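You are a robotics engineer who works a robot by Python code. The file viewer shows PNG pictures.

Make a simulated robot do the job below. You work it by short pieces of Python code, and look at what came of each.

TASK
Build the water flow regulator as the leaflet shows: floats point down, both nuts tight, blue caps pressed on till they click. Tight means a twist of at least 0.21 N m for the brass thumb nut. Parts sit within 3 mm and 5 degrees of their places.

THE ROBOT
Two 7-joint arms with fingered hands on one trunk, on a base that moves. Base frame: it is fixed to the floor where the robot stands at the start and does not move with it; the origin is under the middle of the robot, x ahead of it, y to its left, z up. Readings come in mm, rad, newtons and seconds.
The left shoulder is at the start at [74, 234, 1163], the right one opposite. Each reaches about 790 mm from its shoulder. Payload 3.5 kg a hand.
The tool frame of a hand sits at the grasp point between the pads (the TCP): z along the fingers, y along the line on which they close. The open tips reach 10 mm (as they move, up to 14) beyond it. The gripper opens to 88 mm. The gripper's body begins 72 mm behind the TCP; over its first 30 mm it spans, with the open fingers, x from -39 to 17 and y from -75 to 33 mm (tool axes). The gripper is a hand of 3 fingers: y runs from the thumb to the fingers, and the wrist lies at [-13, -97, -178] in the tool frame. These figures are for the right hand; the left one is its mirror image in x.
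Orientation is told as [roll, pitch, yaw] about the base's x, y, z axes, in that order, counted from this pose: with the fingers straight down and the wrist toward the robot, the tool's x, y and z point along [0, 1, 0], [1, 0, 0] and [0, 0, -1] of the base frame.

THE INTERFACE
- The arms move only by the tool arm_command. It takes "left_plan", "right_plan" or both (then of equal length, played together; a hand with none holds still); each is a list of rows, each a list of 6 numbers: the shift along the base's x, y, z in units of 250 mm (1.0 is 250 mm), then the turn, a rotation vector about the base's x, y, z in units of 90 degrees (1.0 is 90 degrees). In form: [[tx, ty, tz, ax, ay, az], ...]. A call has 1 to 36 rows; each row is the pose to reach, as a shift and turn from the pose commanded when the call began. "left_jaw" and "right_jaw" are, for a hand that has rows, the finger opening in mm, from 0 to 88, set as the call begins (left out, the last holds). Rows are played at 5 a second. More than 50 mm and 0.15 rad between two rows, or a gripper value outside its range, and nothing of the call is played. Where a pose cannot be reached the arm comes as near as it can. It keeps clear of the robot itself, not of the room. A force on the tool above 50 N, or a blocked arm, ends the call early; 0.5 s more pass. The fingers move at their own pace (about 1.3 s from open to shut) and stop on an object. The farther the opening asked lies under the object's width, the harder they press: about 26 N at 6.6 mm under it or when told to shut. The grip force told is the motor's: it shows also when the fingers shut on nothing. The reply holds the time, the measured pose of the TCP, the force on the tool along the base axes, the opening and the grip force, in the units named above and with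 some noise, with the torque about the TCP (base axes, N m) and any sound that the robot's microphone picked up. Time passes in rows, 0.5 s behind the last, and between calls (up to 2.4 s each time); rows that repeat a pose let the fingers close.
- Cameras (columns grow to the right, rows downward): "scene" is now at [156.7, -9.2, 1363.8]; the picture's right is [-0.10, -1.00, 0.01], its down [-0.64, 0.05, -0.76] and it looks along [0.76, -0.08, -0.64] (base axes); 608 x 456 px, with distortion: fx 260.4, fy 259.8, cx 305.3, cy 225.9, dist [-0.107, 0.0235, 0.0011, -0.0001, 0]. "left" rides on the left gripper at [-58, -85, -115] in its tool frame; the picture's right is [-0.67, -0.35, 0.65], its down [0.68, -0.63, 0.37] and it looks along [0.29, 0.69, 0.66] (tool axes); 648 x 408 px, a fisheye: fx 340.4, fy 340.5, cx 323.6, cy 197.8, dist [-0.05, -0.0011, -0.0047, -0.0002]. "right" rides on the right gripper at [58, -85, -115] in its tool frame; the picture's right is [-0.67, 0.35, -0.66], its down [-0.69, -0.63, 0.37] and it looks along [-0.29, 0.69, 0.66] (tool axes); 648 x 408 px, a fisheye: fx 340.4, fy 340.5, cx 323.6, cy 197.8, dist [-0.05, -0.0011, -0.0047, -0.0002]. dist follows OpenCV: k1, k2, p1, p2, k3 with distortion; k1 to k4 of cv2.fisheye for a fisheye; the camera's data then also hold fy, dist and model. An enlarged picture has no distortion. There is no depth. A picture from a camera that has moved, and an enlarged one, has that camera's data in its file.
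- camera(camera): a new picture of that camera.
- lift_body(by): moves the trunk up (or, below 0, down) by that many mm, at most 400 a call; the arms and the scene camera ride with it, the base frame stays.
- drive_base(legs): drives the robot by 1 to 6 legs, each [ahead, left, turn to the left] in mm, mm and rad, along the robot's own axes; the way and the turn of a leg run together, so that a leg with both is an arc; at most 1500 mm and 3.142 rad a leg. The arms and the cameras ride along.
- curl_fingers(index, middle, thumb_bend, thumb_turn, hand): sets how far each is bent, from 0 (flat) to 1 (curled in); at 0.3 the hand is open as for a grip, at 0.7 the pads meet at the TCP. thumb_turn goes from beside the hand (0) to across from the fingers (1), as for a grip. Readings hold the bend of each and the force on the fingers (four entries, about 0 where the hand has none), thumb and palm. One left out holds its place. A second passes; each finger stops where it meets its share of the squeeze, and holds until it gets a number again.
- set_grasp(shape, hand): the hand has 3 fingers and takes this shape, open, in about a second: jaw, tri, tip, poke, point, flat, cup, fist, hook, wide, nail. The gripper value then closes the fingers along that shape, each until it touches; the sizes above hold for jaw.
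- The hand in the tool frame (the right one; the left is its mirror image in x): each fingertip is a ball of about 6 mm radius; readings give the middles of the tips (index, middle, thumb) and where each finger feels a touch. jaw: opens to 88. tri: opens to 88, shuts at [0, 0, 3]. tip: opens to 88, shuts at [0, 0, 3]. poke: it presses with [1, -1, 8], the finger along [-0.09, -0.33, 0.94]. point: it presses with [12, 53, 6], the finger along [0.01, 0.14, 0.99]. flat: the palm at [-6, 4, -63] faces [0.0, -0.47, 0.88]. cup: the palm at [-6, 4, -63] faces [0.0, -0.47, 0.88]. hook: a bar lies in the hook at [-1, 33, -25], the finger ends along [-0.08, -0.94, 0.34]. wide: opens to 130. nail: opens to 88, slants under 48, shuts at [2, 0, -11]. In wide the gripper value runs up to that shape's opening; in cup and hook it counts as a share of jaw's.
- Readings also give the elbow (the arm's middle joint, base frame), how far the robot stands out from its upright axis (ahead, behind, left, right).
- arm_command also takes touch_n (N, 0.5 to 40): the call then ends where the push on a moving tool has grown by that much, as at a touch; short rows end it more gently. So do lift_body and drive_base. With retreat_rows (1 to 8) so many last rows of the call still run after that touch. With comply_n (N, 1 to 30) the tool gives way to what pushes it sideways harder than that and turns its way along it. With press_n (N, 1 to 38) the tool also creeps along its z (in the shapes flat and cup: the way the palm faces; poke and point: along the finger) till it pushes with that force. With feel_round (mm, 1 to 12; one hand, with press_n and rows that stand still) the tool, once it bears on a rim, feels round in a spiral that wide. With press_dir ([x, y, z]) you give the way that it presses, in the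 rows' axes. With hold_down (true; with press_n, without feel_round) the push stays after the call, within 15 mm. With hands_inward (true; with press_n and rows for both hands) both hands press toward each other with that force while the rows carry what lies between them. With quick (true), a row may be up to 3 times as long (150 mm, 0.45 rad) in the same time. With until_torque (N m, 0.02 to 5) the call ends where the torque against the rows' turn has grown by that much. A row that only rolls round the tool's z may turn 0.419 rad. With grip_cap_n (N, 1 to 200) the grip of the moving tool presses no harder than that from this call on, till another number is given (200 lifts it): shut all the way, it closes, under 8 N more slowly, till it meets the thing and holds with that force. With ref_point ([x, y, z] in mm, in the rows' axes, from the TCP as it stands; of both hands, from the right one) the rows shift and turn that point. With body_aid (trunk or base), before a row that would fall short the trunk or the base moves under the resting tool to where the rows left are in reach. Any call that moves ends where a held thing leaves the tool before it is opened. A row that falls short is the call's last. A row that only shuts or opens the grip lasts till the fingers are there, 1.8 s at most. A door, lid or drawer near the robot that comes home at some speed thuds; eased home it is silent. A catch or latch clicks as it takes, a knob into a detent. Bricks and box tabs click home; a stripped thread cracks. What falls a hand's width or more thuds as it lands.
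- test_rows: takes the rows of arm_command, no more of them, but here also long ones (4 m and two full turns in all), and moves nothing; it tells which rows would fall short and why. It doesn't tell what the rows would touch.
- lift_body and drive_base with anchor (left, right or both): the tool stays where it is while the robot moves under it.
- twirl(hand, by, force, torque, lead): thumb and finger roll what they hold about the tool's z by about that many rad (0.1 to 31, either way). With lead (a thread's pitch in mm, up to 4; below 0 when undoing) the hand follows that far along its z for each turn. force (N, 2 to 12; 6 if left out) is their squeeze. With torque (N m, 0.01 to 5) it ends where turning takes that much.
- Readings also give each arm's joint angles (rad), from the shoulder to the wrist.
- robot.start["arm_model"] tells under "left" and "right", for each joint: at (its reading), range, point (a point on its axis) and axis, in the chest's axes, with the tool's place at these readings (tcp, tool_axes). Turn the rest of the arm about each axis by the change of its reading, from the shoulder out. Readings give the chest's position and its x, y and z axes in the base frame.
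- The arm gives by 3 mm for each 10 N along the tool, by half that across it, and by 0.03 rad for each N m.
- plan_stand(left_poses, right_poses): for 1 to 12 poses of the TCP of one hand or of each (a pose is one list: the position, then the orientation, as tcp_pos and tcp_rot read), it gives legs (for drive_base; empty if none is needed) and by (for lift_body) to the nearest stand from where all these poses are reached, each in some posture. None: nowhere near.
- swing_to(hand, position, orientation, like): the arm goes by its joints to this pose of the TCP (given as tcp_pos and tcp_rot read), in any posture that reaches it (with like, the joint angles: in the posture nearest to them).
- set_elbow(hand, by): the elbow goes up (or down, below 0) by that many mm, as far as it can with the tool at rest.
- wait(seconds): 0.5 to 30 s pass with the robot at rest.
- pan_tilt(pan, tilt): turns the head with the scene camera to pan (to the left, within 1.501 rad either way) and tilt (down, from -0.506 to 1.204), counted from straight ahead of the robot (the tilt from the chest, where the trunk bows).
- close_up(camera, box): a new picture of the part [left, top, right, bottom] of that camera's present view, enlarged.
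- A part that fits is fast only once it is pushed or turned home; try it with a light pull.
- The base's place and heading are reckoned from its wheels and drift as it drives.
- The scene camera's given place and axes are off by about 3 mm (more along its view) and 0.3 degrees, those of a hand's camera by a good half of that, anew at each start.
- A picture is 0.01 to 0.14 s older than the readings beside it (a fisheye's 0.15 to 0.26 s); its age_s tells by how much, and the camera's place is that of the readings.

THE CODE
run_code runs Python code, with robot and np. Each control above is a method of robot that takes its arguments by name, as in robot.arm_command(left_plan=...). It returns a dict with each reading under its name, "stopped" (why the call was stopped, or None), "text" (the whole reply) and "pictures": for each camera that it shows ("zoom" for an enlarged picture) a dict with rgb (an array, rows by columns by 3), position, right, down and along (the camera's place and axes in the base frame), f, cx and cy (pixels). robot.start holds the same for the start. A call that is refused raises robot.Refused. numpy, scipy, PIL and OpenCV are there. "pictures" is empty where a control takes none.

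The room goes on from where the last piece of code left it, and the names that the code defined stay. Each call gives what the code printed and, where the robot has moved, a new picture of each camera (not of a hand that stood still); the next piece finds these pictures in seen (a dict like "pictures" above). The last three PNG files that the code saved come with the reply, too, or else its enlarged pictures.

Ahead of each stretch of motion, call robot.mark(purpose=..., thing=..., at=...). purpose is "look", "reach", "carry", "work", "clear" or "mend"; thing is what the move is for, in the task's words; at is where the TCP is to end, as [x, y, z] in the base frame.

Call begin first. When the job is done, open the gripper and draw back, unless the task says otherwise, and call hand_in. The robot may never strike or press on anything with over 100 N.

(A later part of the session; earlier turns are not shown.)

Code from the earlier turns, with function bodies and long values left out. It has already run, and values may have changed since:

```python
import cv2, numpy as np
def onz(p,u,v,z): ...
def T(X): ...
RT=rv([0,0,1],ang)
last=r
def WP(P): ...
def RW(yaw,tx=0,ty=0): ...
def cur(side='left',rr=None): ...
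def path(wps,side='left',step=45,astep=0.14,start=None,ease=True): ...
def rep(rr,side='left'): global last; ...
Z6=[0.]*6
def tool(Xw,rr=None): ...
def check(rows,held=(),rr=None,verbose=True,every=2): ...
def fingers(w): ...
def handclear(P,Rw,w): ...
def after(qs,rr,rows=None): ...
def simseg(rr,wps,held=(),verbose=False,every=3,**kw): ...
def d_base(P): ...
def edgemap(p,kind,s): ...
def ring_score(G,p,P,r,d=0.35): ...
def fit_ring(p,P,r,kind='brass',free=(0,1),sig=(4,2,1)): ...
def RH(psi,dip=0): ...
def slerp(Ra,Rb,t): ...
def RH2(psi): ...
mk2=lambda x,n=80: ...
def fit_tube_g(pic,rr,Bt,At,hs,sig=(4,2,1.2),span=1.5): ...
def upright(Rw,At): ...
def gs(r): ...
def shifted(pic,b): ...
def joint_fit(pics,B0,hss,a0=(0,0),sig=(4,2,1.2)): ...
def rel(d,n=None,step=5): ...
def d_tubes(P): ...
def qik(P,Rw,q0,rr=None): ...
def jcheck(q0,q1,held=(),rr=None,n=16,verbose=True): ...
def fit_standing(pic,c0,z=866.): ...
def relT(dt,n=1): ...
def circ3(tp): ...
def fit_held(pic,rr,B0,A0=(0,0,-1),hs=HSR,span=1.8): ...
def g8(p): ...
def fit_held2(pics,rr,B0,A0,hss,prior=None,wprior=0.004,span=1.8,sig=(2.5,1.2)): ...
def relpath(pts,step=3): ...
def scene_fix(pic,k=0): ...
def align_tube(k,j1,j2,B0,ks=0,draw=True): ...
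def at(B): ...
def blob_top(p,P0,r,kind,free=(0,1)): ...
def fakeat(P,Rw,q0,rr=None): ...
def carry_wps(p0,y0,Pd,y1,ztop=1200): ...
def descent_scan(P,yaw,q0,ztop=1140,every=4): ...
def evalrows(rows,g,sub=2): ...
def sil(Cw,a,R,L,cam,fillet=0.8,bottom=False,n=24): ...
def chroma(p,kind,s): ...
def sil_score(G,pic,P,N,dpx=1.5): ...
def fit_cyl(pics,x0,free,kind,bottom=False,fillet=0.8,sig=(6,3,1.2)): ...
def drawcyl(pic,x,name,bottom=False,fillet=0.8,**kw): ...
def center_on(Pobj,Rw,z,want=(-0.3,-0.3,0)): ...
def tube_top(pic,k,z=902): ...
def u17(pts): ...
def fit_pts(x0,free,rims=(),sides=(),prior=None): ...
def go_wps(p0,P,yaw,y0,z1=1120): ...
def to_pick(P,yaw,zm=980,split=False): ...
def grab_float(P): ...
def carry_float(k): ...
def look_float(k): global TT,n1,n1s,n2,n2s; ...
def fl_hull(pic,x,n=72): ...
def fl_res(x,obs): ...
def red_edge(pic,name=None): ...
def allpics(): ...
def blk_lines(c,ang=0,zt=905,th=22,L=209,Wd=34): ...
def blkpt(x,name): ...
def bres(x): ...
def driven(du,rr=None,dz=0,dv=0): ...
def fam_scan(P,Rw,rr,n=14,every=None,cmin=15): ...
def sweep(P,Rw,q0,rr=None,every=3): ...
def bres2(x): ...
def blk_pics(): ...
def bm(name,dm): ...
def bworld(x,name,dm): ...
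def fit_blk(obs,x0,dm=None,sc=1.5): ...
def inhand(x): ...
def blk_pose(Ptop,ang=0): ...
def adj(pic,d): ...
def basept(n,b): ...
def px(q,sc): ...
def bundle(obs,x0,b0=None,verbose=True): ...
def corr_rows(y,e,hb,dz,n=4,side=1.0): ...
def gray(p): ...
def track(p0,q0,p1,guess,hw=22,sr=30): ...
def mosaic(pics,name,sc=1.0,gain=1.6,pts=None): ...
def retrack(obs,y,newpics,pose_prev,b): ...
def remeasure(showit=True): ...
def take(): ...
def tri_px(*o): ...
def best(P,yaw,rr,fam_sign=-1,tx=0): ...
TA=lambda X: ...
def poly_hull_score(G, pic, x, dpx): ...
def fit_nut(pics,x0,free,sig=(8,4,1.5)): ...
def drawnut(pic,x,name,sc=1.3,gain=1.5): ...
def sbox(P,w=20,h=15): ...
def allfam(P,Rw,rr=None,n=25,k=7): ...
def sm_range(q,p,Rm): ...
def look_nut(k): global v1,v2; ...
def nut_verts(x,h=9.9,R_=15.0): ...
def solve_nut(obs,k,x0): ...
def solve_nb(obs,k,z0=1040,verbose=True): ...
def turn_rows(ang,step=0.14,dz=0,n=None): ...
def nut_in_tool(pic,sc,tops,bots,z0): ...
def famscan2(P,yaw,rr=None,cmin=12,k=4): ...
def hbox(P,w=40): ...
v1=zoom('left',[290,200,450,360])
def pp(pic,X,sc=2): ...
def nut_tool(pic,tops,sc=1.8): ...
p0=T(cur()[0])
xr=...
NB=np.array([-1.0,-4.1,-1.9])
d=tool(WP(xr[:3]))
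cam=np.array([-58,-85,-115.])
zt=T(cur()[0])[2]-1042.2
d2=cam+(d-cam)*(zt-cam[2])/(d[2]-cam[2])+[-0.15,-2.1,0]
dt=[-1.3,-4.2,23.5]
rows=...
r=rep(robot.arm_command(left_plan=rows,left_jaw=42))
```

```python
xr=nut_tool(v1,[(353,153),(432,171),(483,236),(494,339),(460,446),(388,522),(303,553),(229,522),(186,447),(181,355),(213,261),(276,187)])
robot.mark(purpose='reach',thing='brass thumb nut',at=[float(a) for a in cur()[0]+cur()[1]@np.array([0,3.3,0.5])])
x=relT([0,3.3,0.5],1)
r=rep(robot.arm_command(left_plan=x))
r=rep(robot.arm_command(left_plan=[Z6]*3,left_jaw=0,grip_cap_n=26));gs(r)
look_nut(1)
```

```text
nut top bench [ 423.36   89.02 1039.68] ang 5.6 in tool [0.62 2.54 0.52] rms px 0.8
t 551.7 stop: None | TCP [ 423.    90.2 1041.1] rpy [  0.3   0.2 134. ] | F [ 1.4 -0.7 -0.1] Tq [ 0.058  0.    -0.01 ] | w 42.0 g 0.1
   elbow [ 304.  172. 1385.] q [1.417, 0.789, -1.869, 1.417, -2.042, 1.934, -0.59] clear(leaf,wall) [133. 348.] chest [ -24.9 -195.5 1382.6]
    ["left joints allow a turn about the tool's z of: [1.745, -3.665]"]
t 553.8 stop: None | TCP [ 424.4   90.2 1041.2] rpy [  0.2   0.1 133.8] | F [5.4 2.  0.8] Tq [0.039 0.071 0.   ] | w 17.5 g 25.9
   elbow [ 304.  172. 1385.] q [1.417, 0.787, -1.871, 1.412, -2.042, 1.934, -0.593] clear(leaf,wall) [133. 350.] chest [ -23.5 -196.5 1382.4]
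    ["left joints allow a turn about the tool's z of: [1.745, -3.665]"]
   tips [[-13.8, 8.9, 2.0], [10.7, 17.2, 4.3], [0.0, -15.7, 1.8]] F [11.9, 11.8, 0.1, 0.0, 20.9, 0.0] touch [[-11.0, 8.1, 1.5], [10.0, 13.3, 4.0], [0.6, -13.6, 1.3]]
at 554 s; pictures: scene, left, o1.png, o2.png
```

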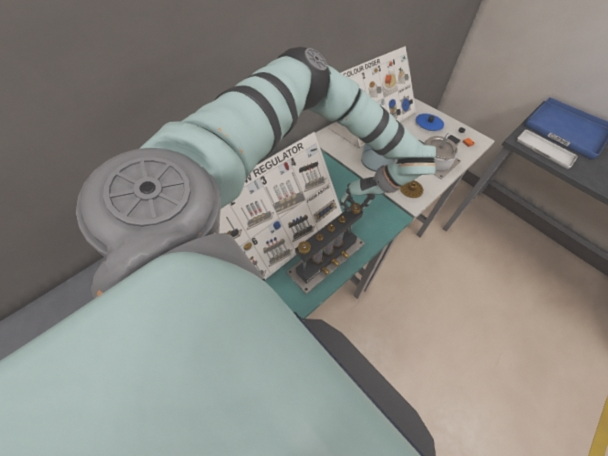

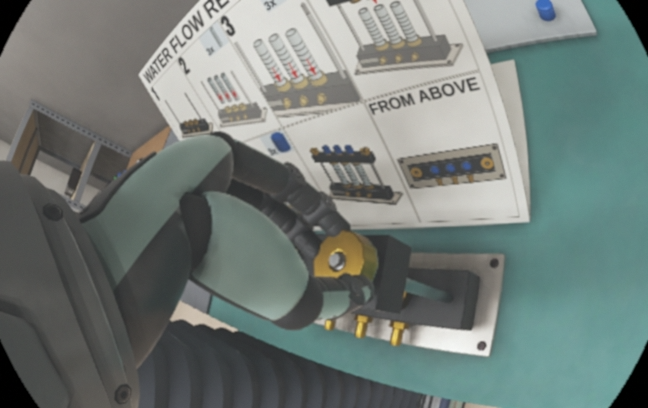

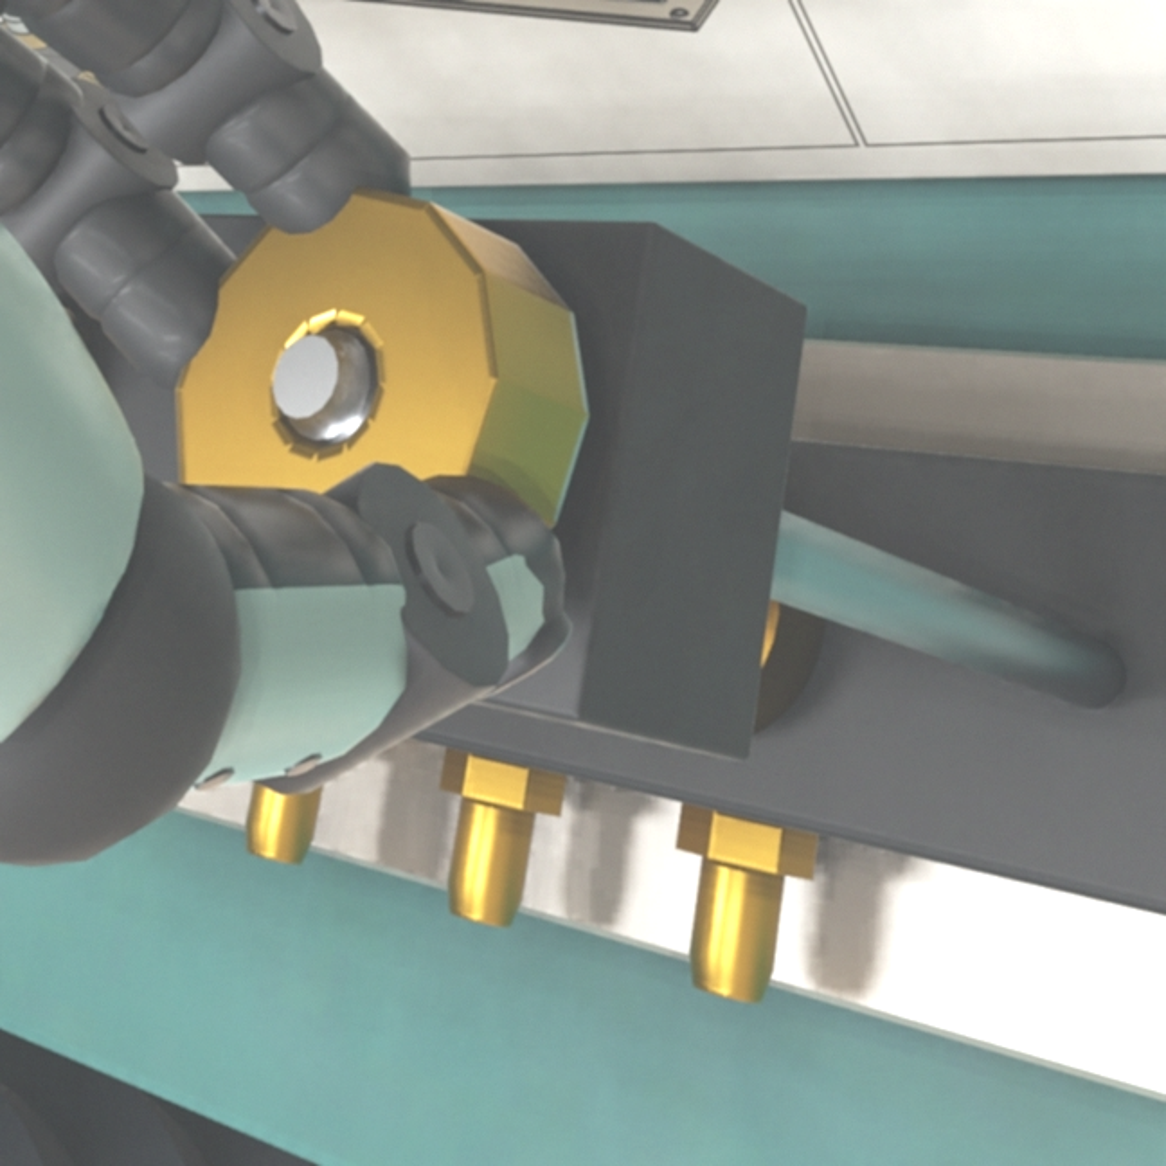

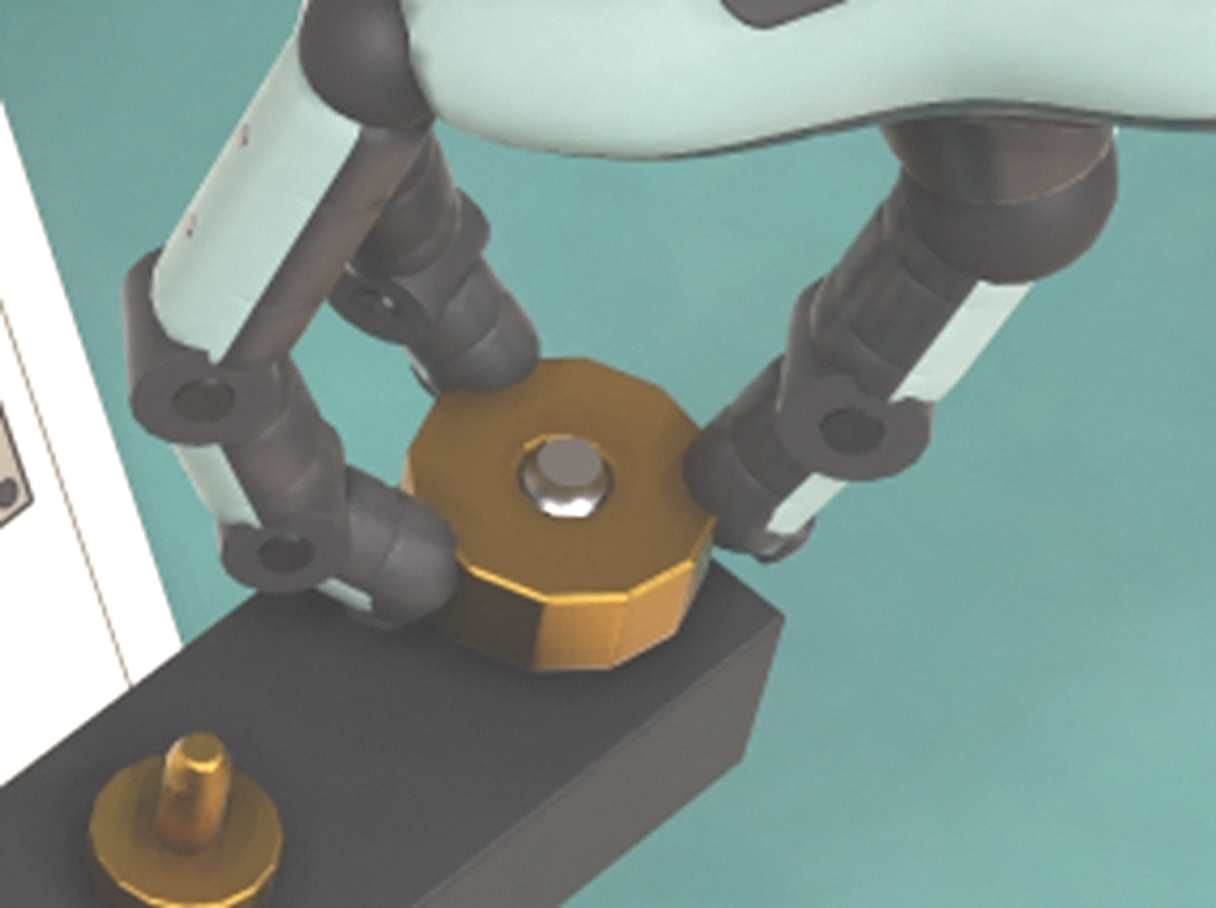

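```python
def ncen(r):
    P=np.array([p[:2] for p in r['left_fingertips']],float)
    A=2*(P[1:]-P[0]);b=(P[1:]**2).sum(1)-(P[0]**2).sum();c=np.linalg.solve(A,b);return c,np.linalg.norm(P[0]-c)
def nut_tq(r,c):
    Rm=cur('left',r)[1];d=Rm@np.r_[c,0]/1000
    return (np.array(r['left_ft_torque'])-np.cross(d,np.array(r['left_ft_force'])))[2]
c,rad=ncen(last);print(c,rad)
robot.mark(purpose='work',thing='brass thumb nut',at=[float(a) for a in cur()[0]])
rp=[float(a) for a in cur()[1]@np.r_[c,0]]
r=rep(robot.arm_command(left_plan=turn_rows(0.6,step=0.04),until_torque=0.29,ref_point=rp));gs(r)
c,rad=ncen(r);print('centre',c.round(1),rad.round(1),'twist on nut',nut_tq(r,c).round(3))
look_nut(1)
```

```text
[2.279 1.749] 17.597068279572206
t 557.1 stop: None | TCP [ 428.    93.3 1040.2] rpy [-0.1 -0.1 99.4] | F [13.6  9.3  0.3] Tq [ 0.096  0.035 -0.12 ] | w 16.4 g 26.1
   elbow [ 300.  171. 1414.] q [1.513, 0.815, -2.007, 1.674, -2.267, 1.765, -0.768] clear(leaf,wall) [122. 345.] chest [ -20.1 -192.8 1382.3]
    ["left joints allow a turn about the tool's z of: [1.222, -3.84]"]
   tips [[-1.2, 13.4, 3.2], [9.8, 15.1, 2.7], [-8.6, -9.3, 0.8]] F [18.9, 8.3, 0.1, 0.0, 20.3, 0.0] touch [[0.3, 11.9, 3.3], [8.8, 12.5, 3.9], [-6.2, -7.3, 1.2]]
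centre [ 6.8 -1.8] 17.1 twist on nut -0.099
at 557 s; pictures: scene, left, o1.png, o2.png
```

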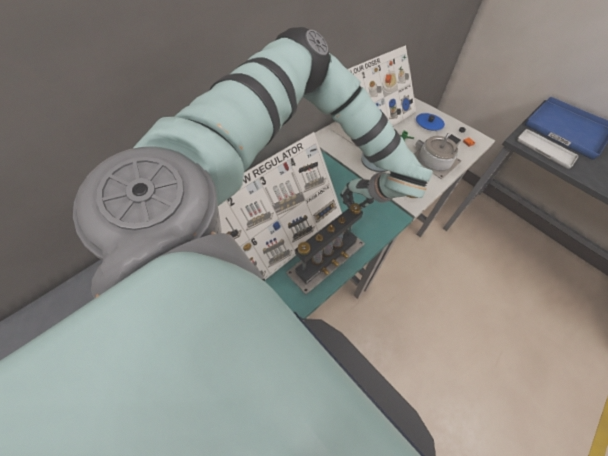

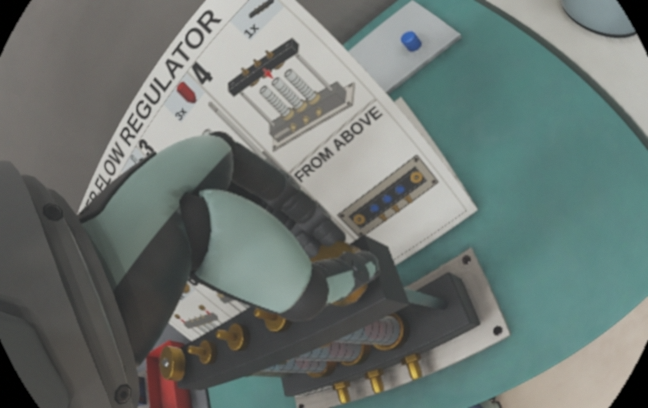

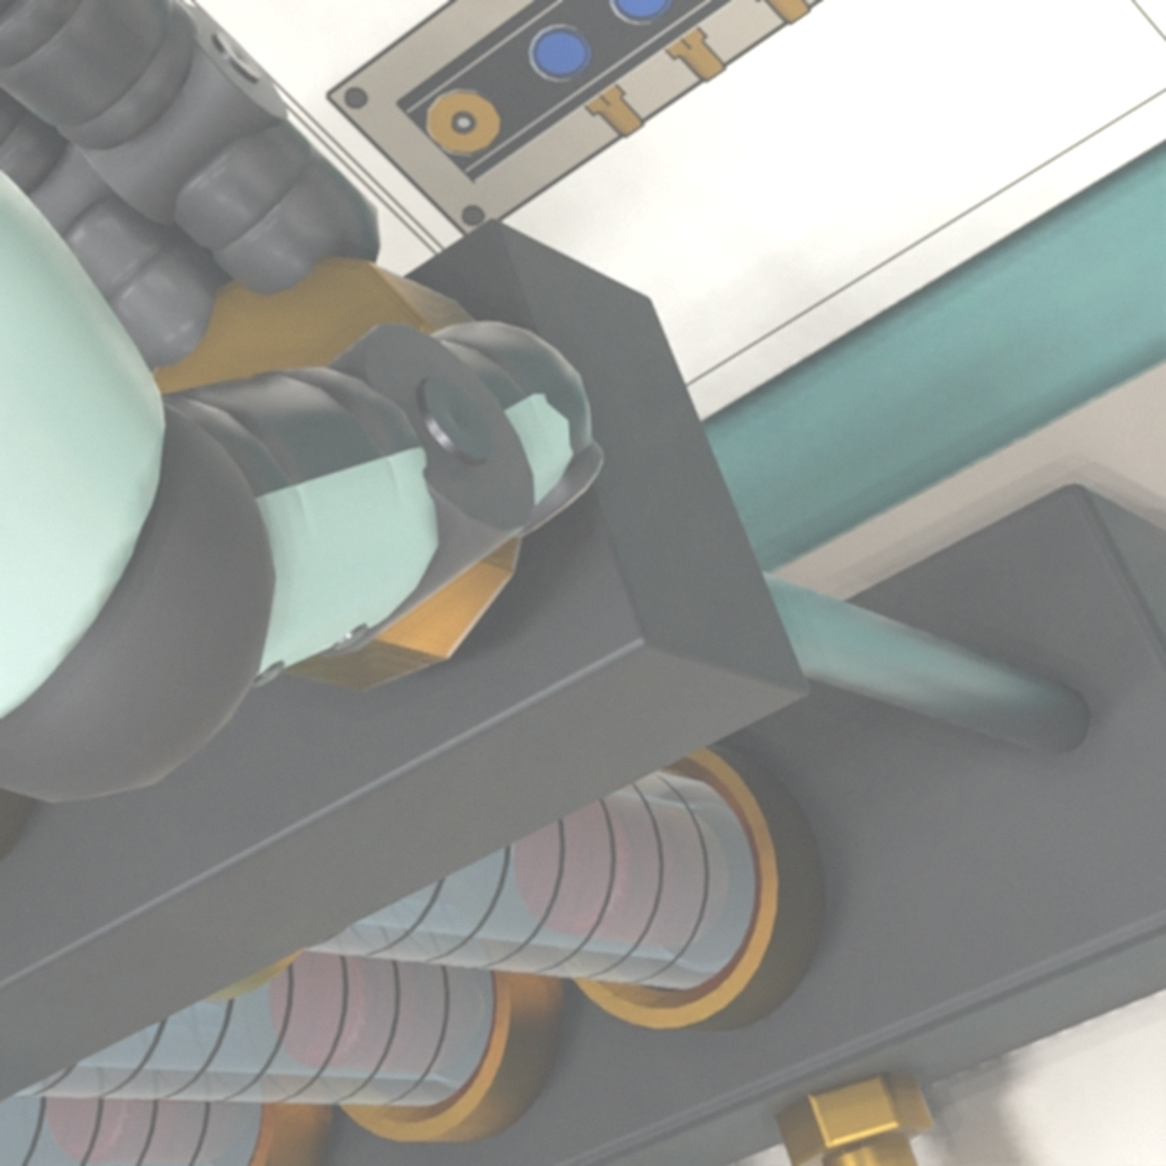

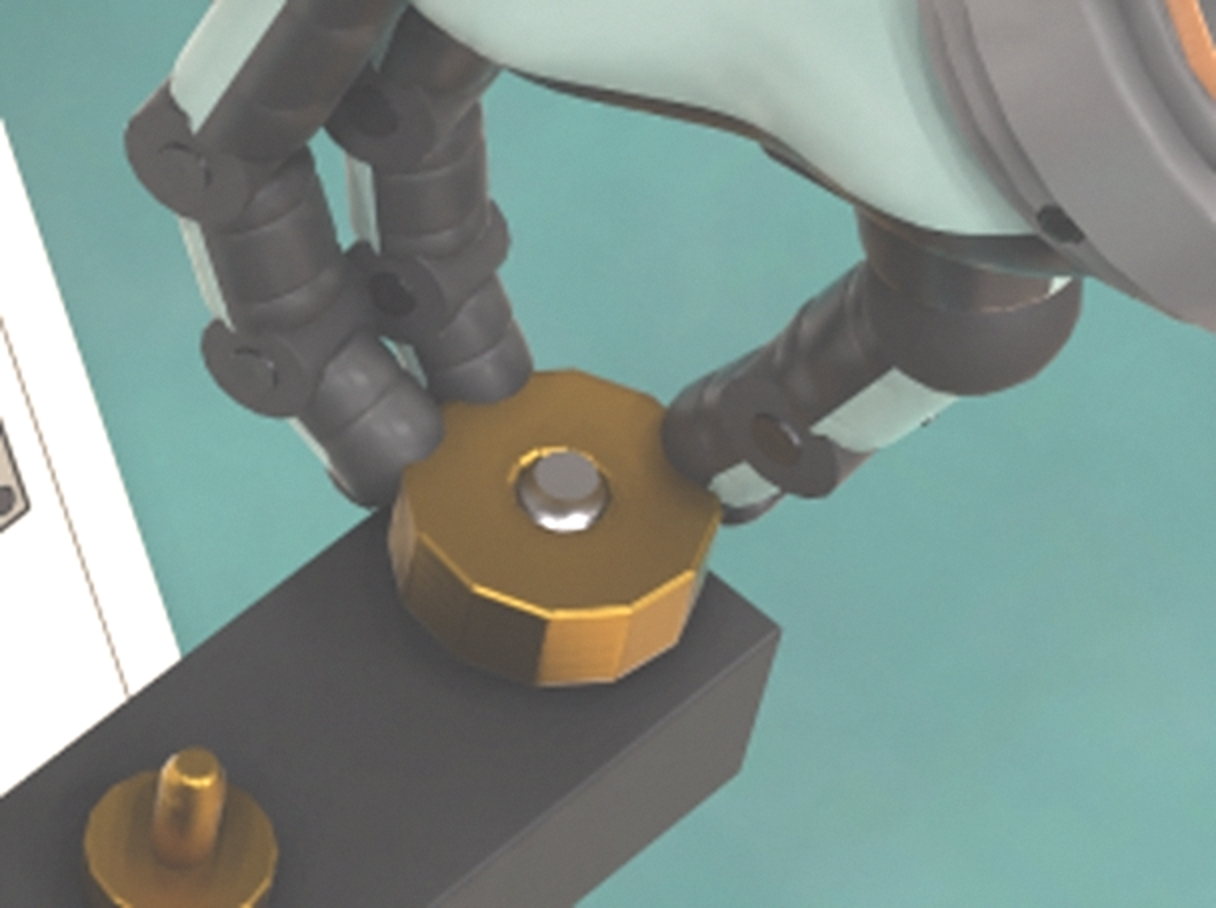

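```python
p0=T(cur()[0])
robot.mark(purpose='mend',thing='brass thumb nut',at=[float(a) for a in WP((423.2,89.2,1066))])
r=rep(robot.arm_command(left_plan=[Z6]*2+rel([-1.5,-1.0,24],n=2),left_jaw=52,grip_cap_n=200));gs(r)
look_nut(1)
rows=path([((423.2,89.2,1066),RW(170,0,0))],astep=0.145);check(rows,every=3)
```

```text
t 560.4 stop: None | TCP [ 420.1   86.6 1064.7] rpy [ 0.3  0.3 99.4] | F [-0.  -0.7 -0.5] Tq [-0.031 -0.007  0.   ] | w 53.3 g 0.3
   elbow [ 300.  173. 1432.] q [1.566, 0.846, -2.004, 1.724, -2.239, 1.794, -0.791] clear(leaf,wall) [140. 345.] chest [ -25.4 -196.4 1382. ]
    ["left joints allow a turn about the tool's z of: [1.222, -3.84]"]
   tips [[-5.3, 31.7, 3.1], [9.9, 32.0, 2.4], [0.3, -33.3, 2.4]] F [0.0, 0.0, 0.0, 0.0, 0.0, 0.0] touch None
0 [ 419.   87. 1067.] elb [ 299.  173. 1426.] [ 1.56  0.84 -1.99  1.69 -2.21  1.82 -0.77] leaf,wall,rod,held [140. 346.  50.  -3.] lim 0.57
3 [ 420.   88. 1067.] elb [ 301.  171. 1410.] [ 1.5   0.82 -1.91  1.51 -2.06  1.93 -0.64] leaf,wall,rod,held [145. 348.  51.  -3.] lim 0.65
6 [ 421.   89. 1068.] elb [ 299.  175. 1393.] [ 1.43  0.82 -1.83  1.35 -1.93  2.02 -0.48] leaf,wall,rod,held [152. 344.  48.  -3.] lim 0.74
9 [ 422.   90. 1068.] elb [ 293.  185. 1379.] [ 1.37  0.84 -1.74  1.25 -1.82  2.04 -0.29] leaf,wall,rod,held [160. 334.  46.  -3.] lim 0.82
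rows 10 worst leaf,wall,rod/held,limit [140.09 333.66  -3.48   0.57]
at 560 s; pictures: scene, left, o1.png, o2.png
```

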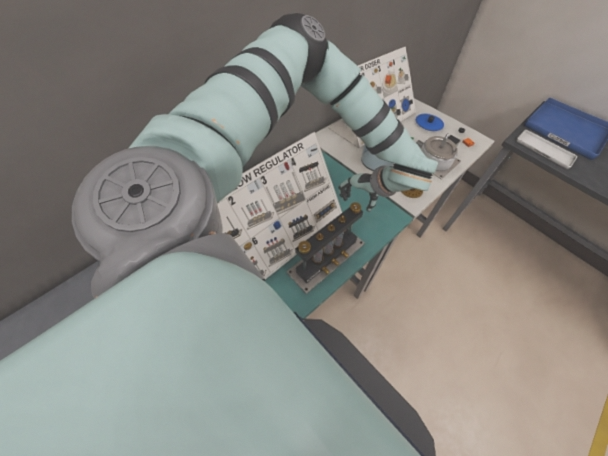

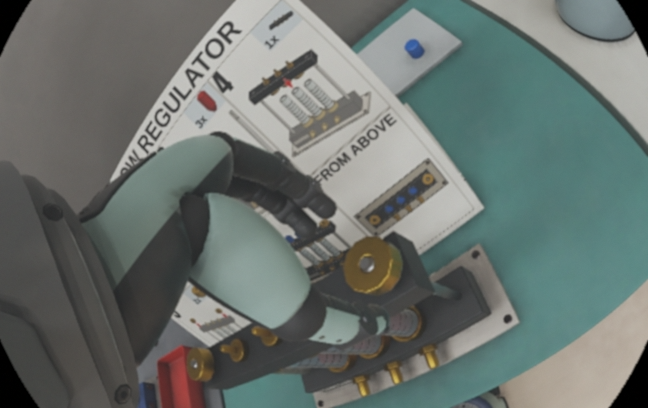

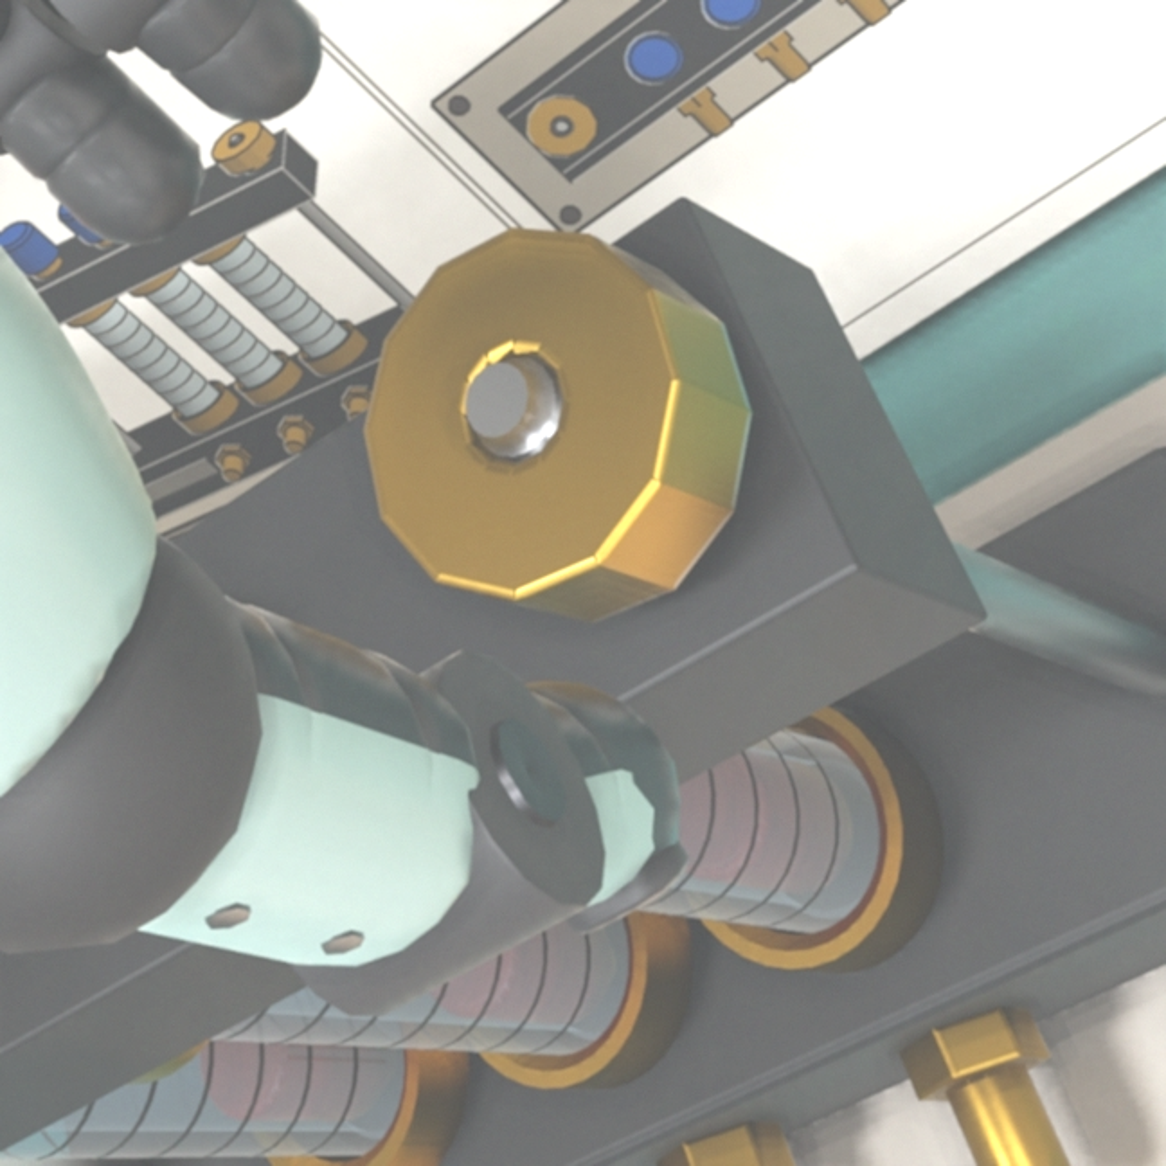

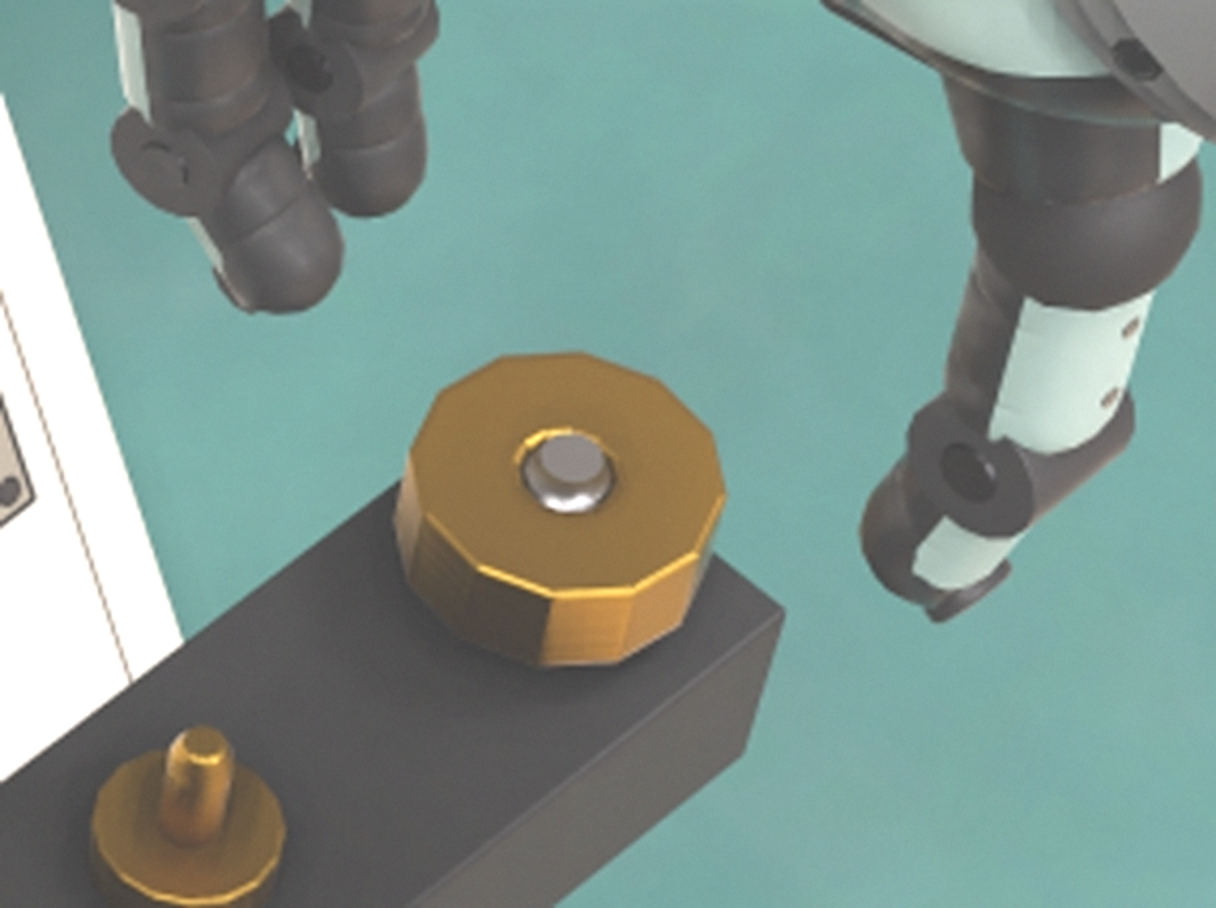

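```python
def hole_tool(pic,q,ztop,sc=1.8):
    X=onz(pic,*px(q,sc),ztop);return tool(X),T(X)
print(hole_tool(v1,(513,404),1041.6))
xr=nut_tool(v1,[(514,228),(592,234),(655,288),(678,380),(659,482),(598,561),(516,597),(437,581),(381,515),(365,424),(385,335),(438,267)])
Rw=RW(150,0,0)
N_=np.array([423.0,89.2,0]);xb=RT.T@Rw[:,0]
tgt=N_+3.0*xb;tgt[2]=1039.3;print(tgt)
robot.mark(purpose='reach',thing='brass thumb nut',at=[float(a) for a in WP(tgt)])
r=rep(robot.set_grasp(shape='tip',hand='left'))
rows=path([((tgt[0],tgt[1],1058),RW(135,0,0)),(tgt,Rw)],step=9,astep=0.14);print(len(rows))
r=rep(robot.arm_command(left_plan=rows,left_jaw=40));gs(r)
look_nut(1)
```

```text
(array([-3.376,  3.579, 23.066]), array([ 422.796,   90.499, 1041.6  ]))
nut top bench [ 423.48   89.7  1042.81] ang 7.3 in tool [-3.92  2.68 21.86] rms px 0.88
[ 421.5     86.602 1039.3  ]
t 561.3 stop: None | TCP [ 420.3   86.7 1064.7] rpy [ 0.4  0.3 99.4] | F [ 0.8 -0.1  0.2] Tq [-0.024 -0.038  0.02 ] | w 75.2 g 0.1
   elbow [ 300.  173. 1432.] q [1.566, 0.846, -2.004, 1.724, -2.239, 1.794, -0.791] clear(leaf,wall) [140. 345.] chest [ -25.2 -196.4 1382. ]
8
t 563.6 stop: None | TCP [ 422.5   87.1 1039.4] rpy [ -0.2  -0.2 150.1] | F [-0.3 -0.3 -0.3] Tq [ 0.036 -0.002 -0.01 ] | w 39.6 g 0.0
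   elbow [ 303.  168. 1376.] q [1.386, 0.773, -1.834, 1.3, -1.925, 1.969, -0.463] clear(leaf,wall) [141. 351.] chest [ -25.1 -196.1 1382. ]
    ["left joints allow a turn about the tool's z of: [2.094, -2.967]"]
   tips [[-0.1, 25.7, 3.0], [8.1, -3.2, -39.1], [0.0, -26.4, 2.1]] F [0.0, 0.1, 0.1, 0.1, 0.1, 0.2] touch None
at 564 s; pictures: scene, left, o1.png, o2.png
```

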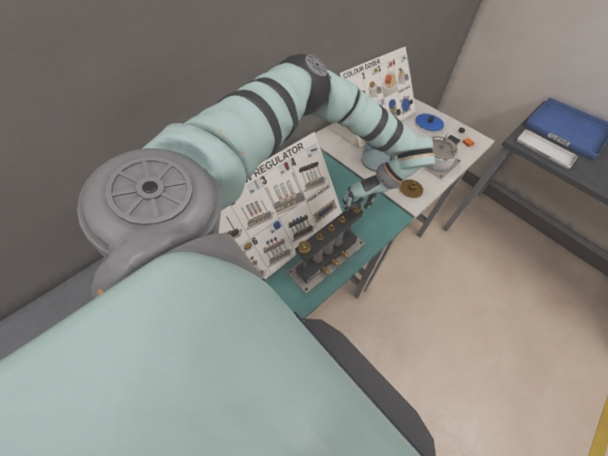

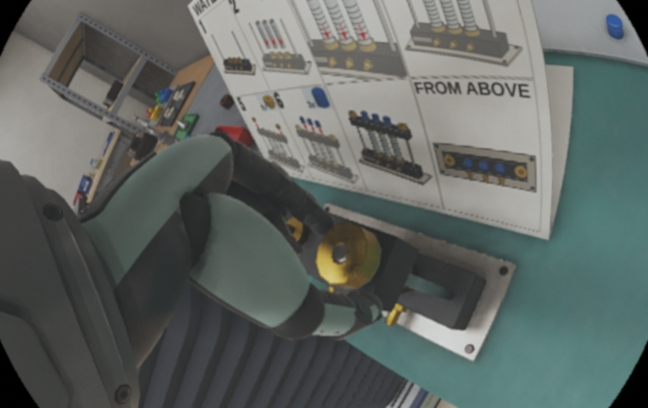

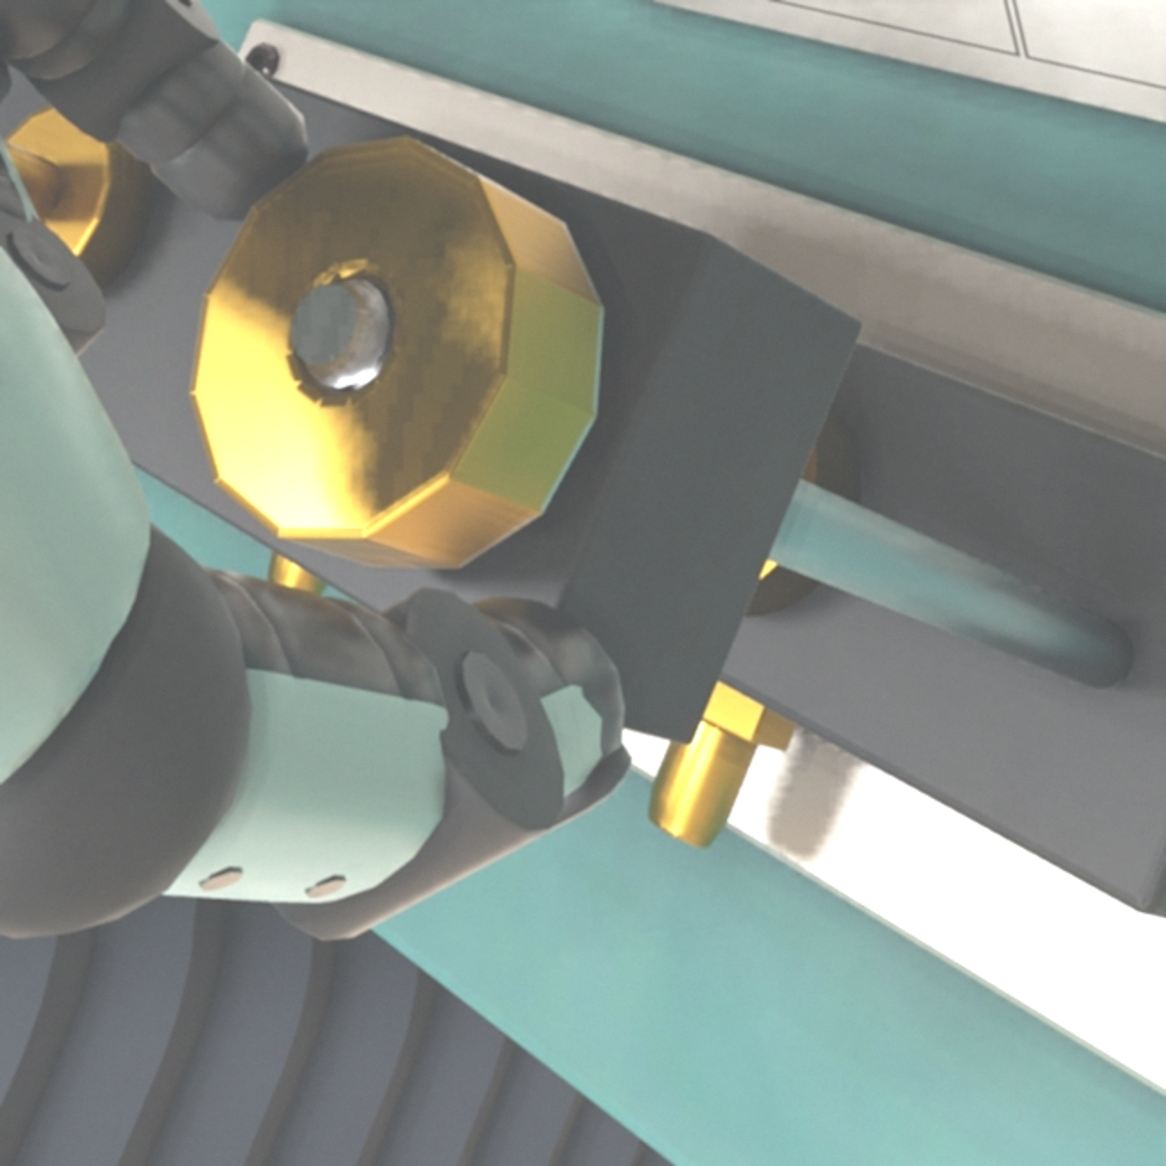

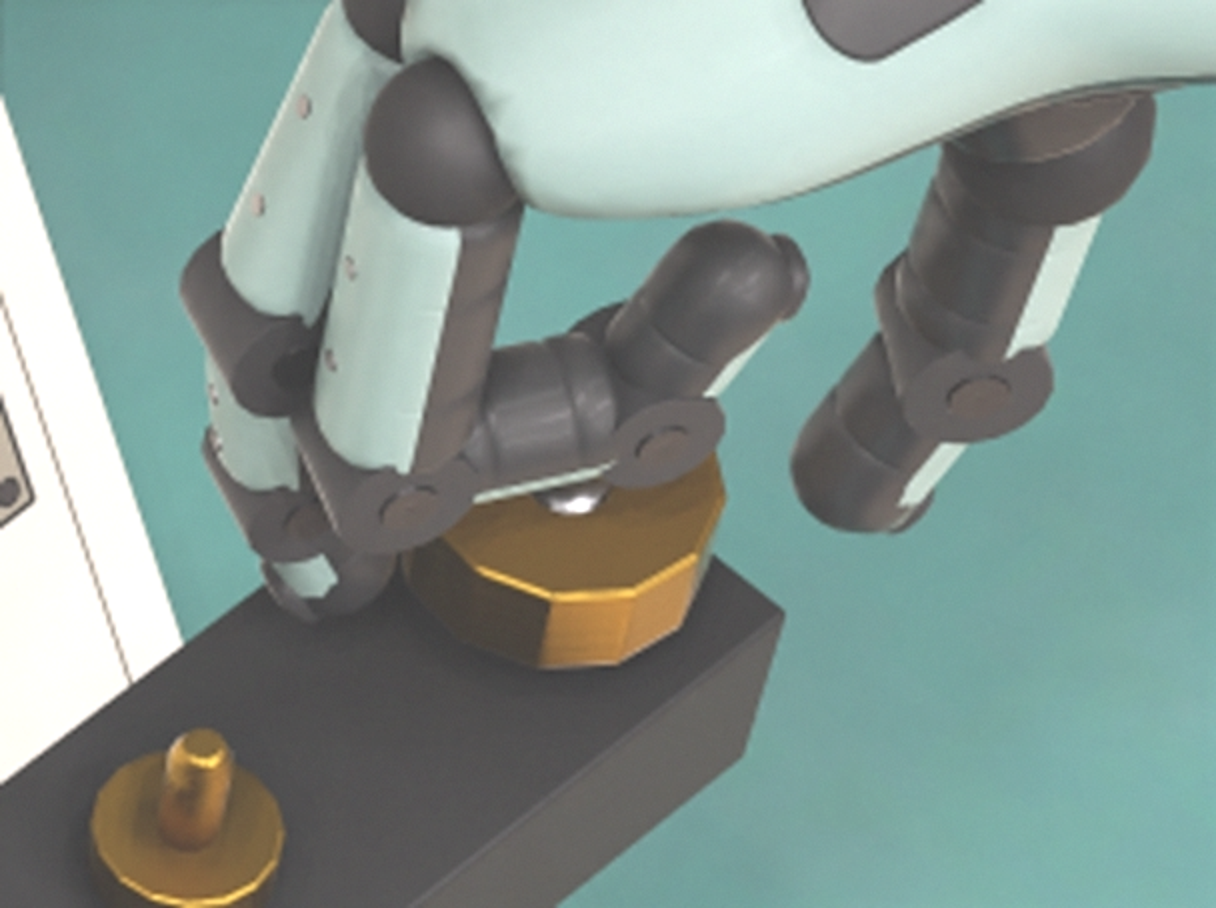

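```python
print(hole_tool(v1,(341,332),1041.6))
xr=nut_tool(v1,[(408,138),(481,177),(515,266),(503,376),(448,477),(365,537),(278,535),(216,481),(192,393),(204,294),(252,206),(325,150)])
robot.mark(purpose='reach',thing='brass thumb nut',at=[float(a) for a in cur()[0]+cur()[1]@np.array([0,1.3,0.5])])
x=relT([0,1.3,0.5],1)
r=rep(robot.arm_command(left_plan=x*3,left_jaw=0,grip_cap_n=20));gs(r)
def st(r):
    Rm=cur('left',r)[1];F=Rm.T@np.array(r['left_ft_force']);print('   tool F',F.round(1),'Tz',r['left_ft_torque'][2],'mean F',None if r.get('left_mean force') is None else (Rm.T@np.array(r['left_mean force'])).round(1))
st(r)
look_nut(1)
```

```text
(array([-4.208, -0.417, -2.189]), array([ 424.932,   90.578, 1041.6  ]))
nut top bench [ 422.97   90.56 1039.11] ang 7.7 in tool [-3.21  1.26  0.31] rms px 0.65
t 564.6 stop: None | TCP [ 421.8   88.  1038.9] rpy [ -0.2  -0.1 150.1] | F [ 0.4 -0.5 -0.3] Tq [-0.027  0.007 -0.02 ] | w 25.6 g 11.2
   elbow [ 301.  169. 1375.] q [1.384, 0.777, -1.834, 1.306, -1.927, 1.965, -0.459] clear(leaf,wall) [140. 350.] chest [ -25.3 -196.2 1382. ]
    ["left joints allow a turn about the tool's z of: [2.094, -2.967]"]
   tips [[-0.7, 19.9, 2.7], [8.1, -3.2, -39.1], [-0.5, -17.6, 3.4]] F [0.6, 0.1, 0.1, 0.0, 1.0, 0.1] touch [[0.0, 14.8, 2.1], None, [0.1, -11.8, 3.3]]
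   tool F [ 0.3 -0.7  0.3] Tz -0.02 mean F [ 0.2  0.4 -0.2]
at 565 s; pictures: scene, left, o1.png, o2.png
```

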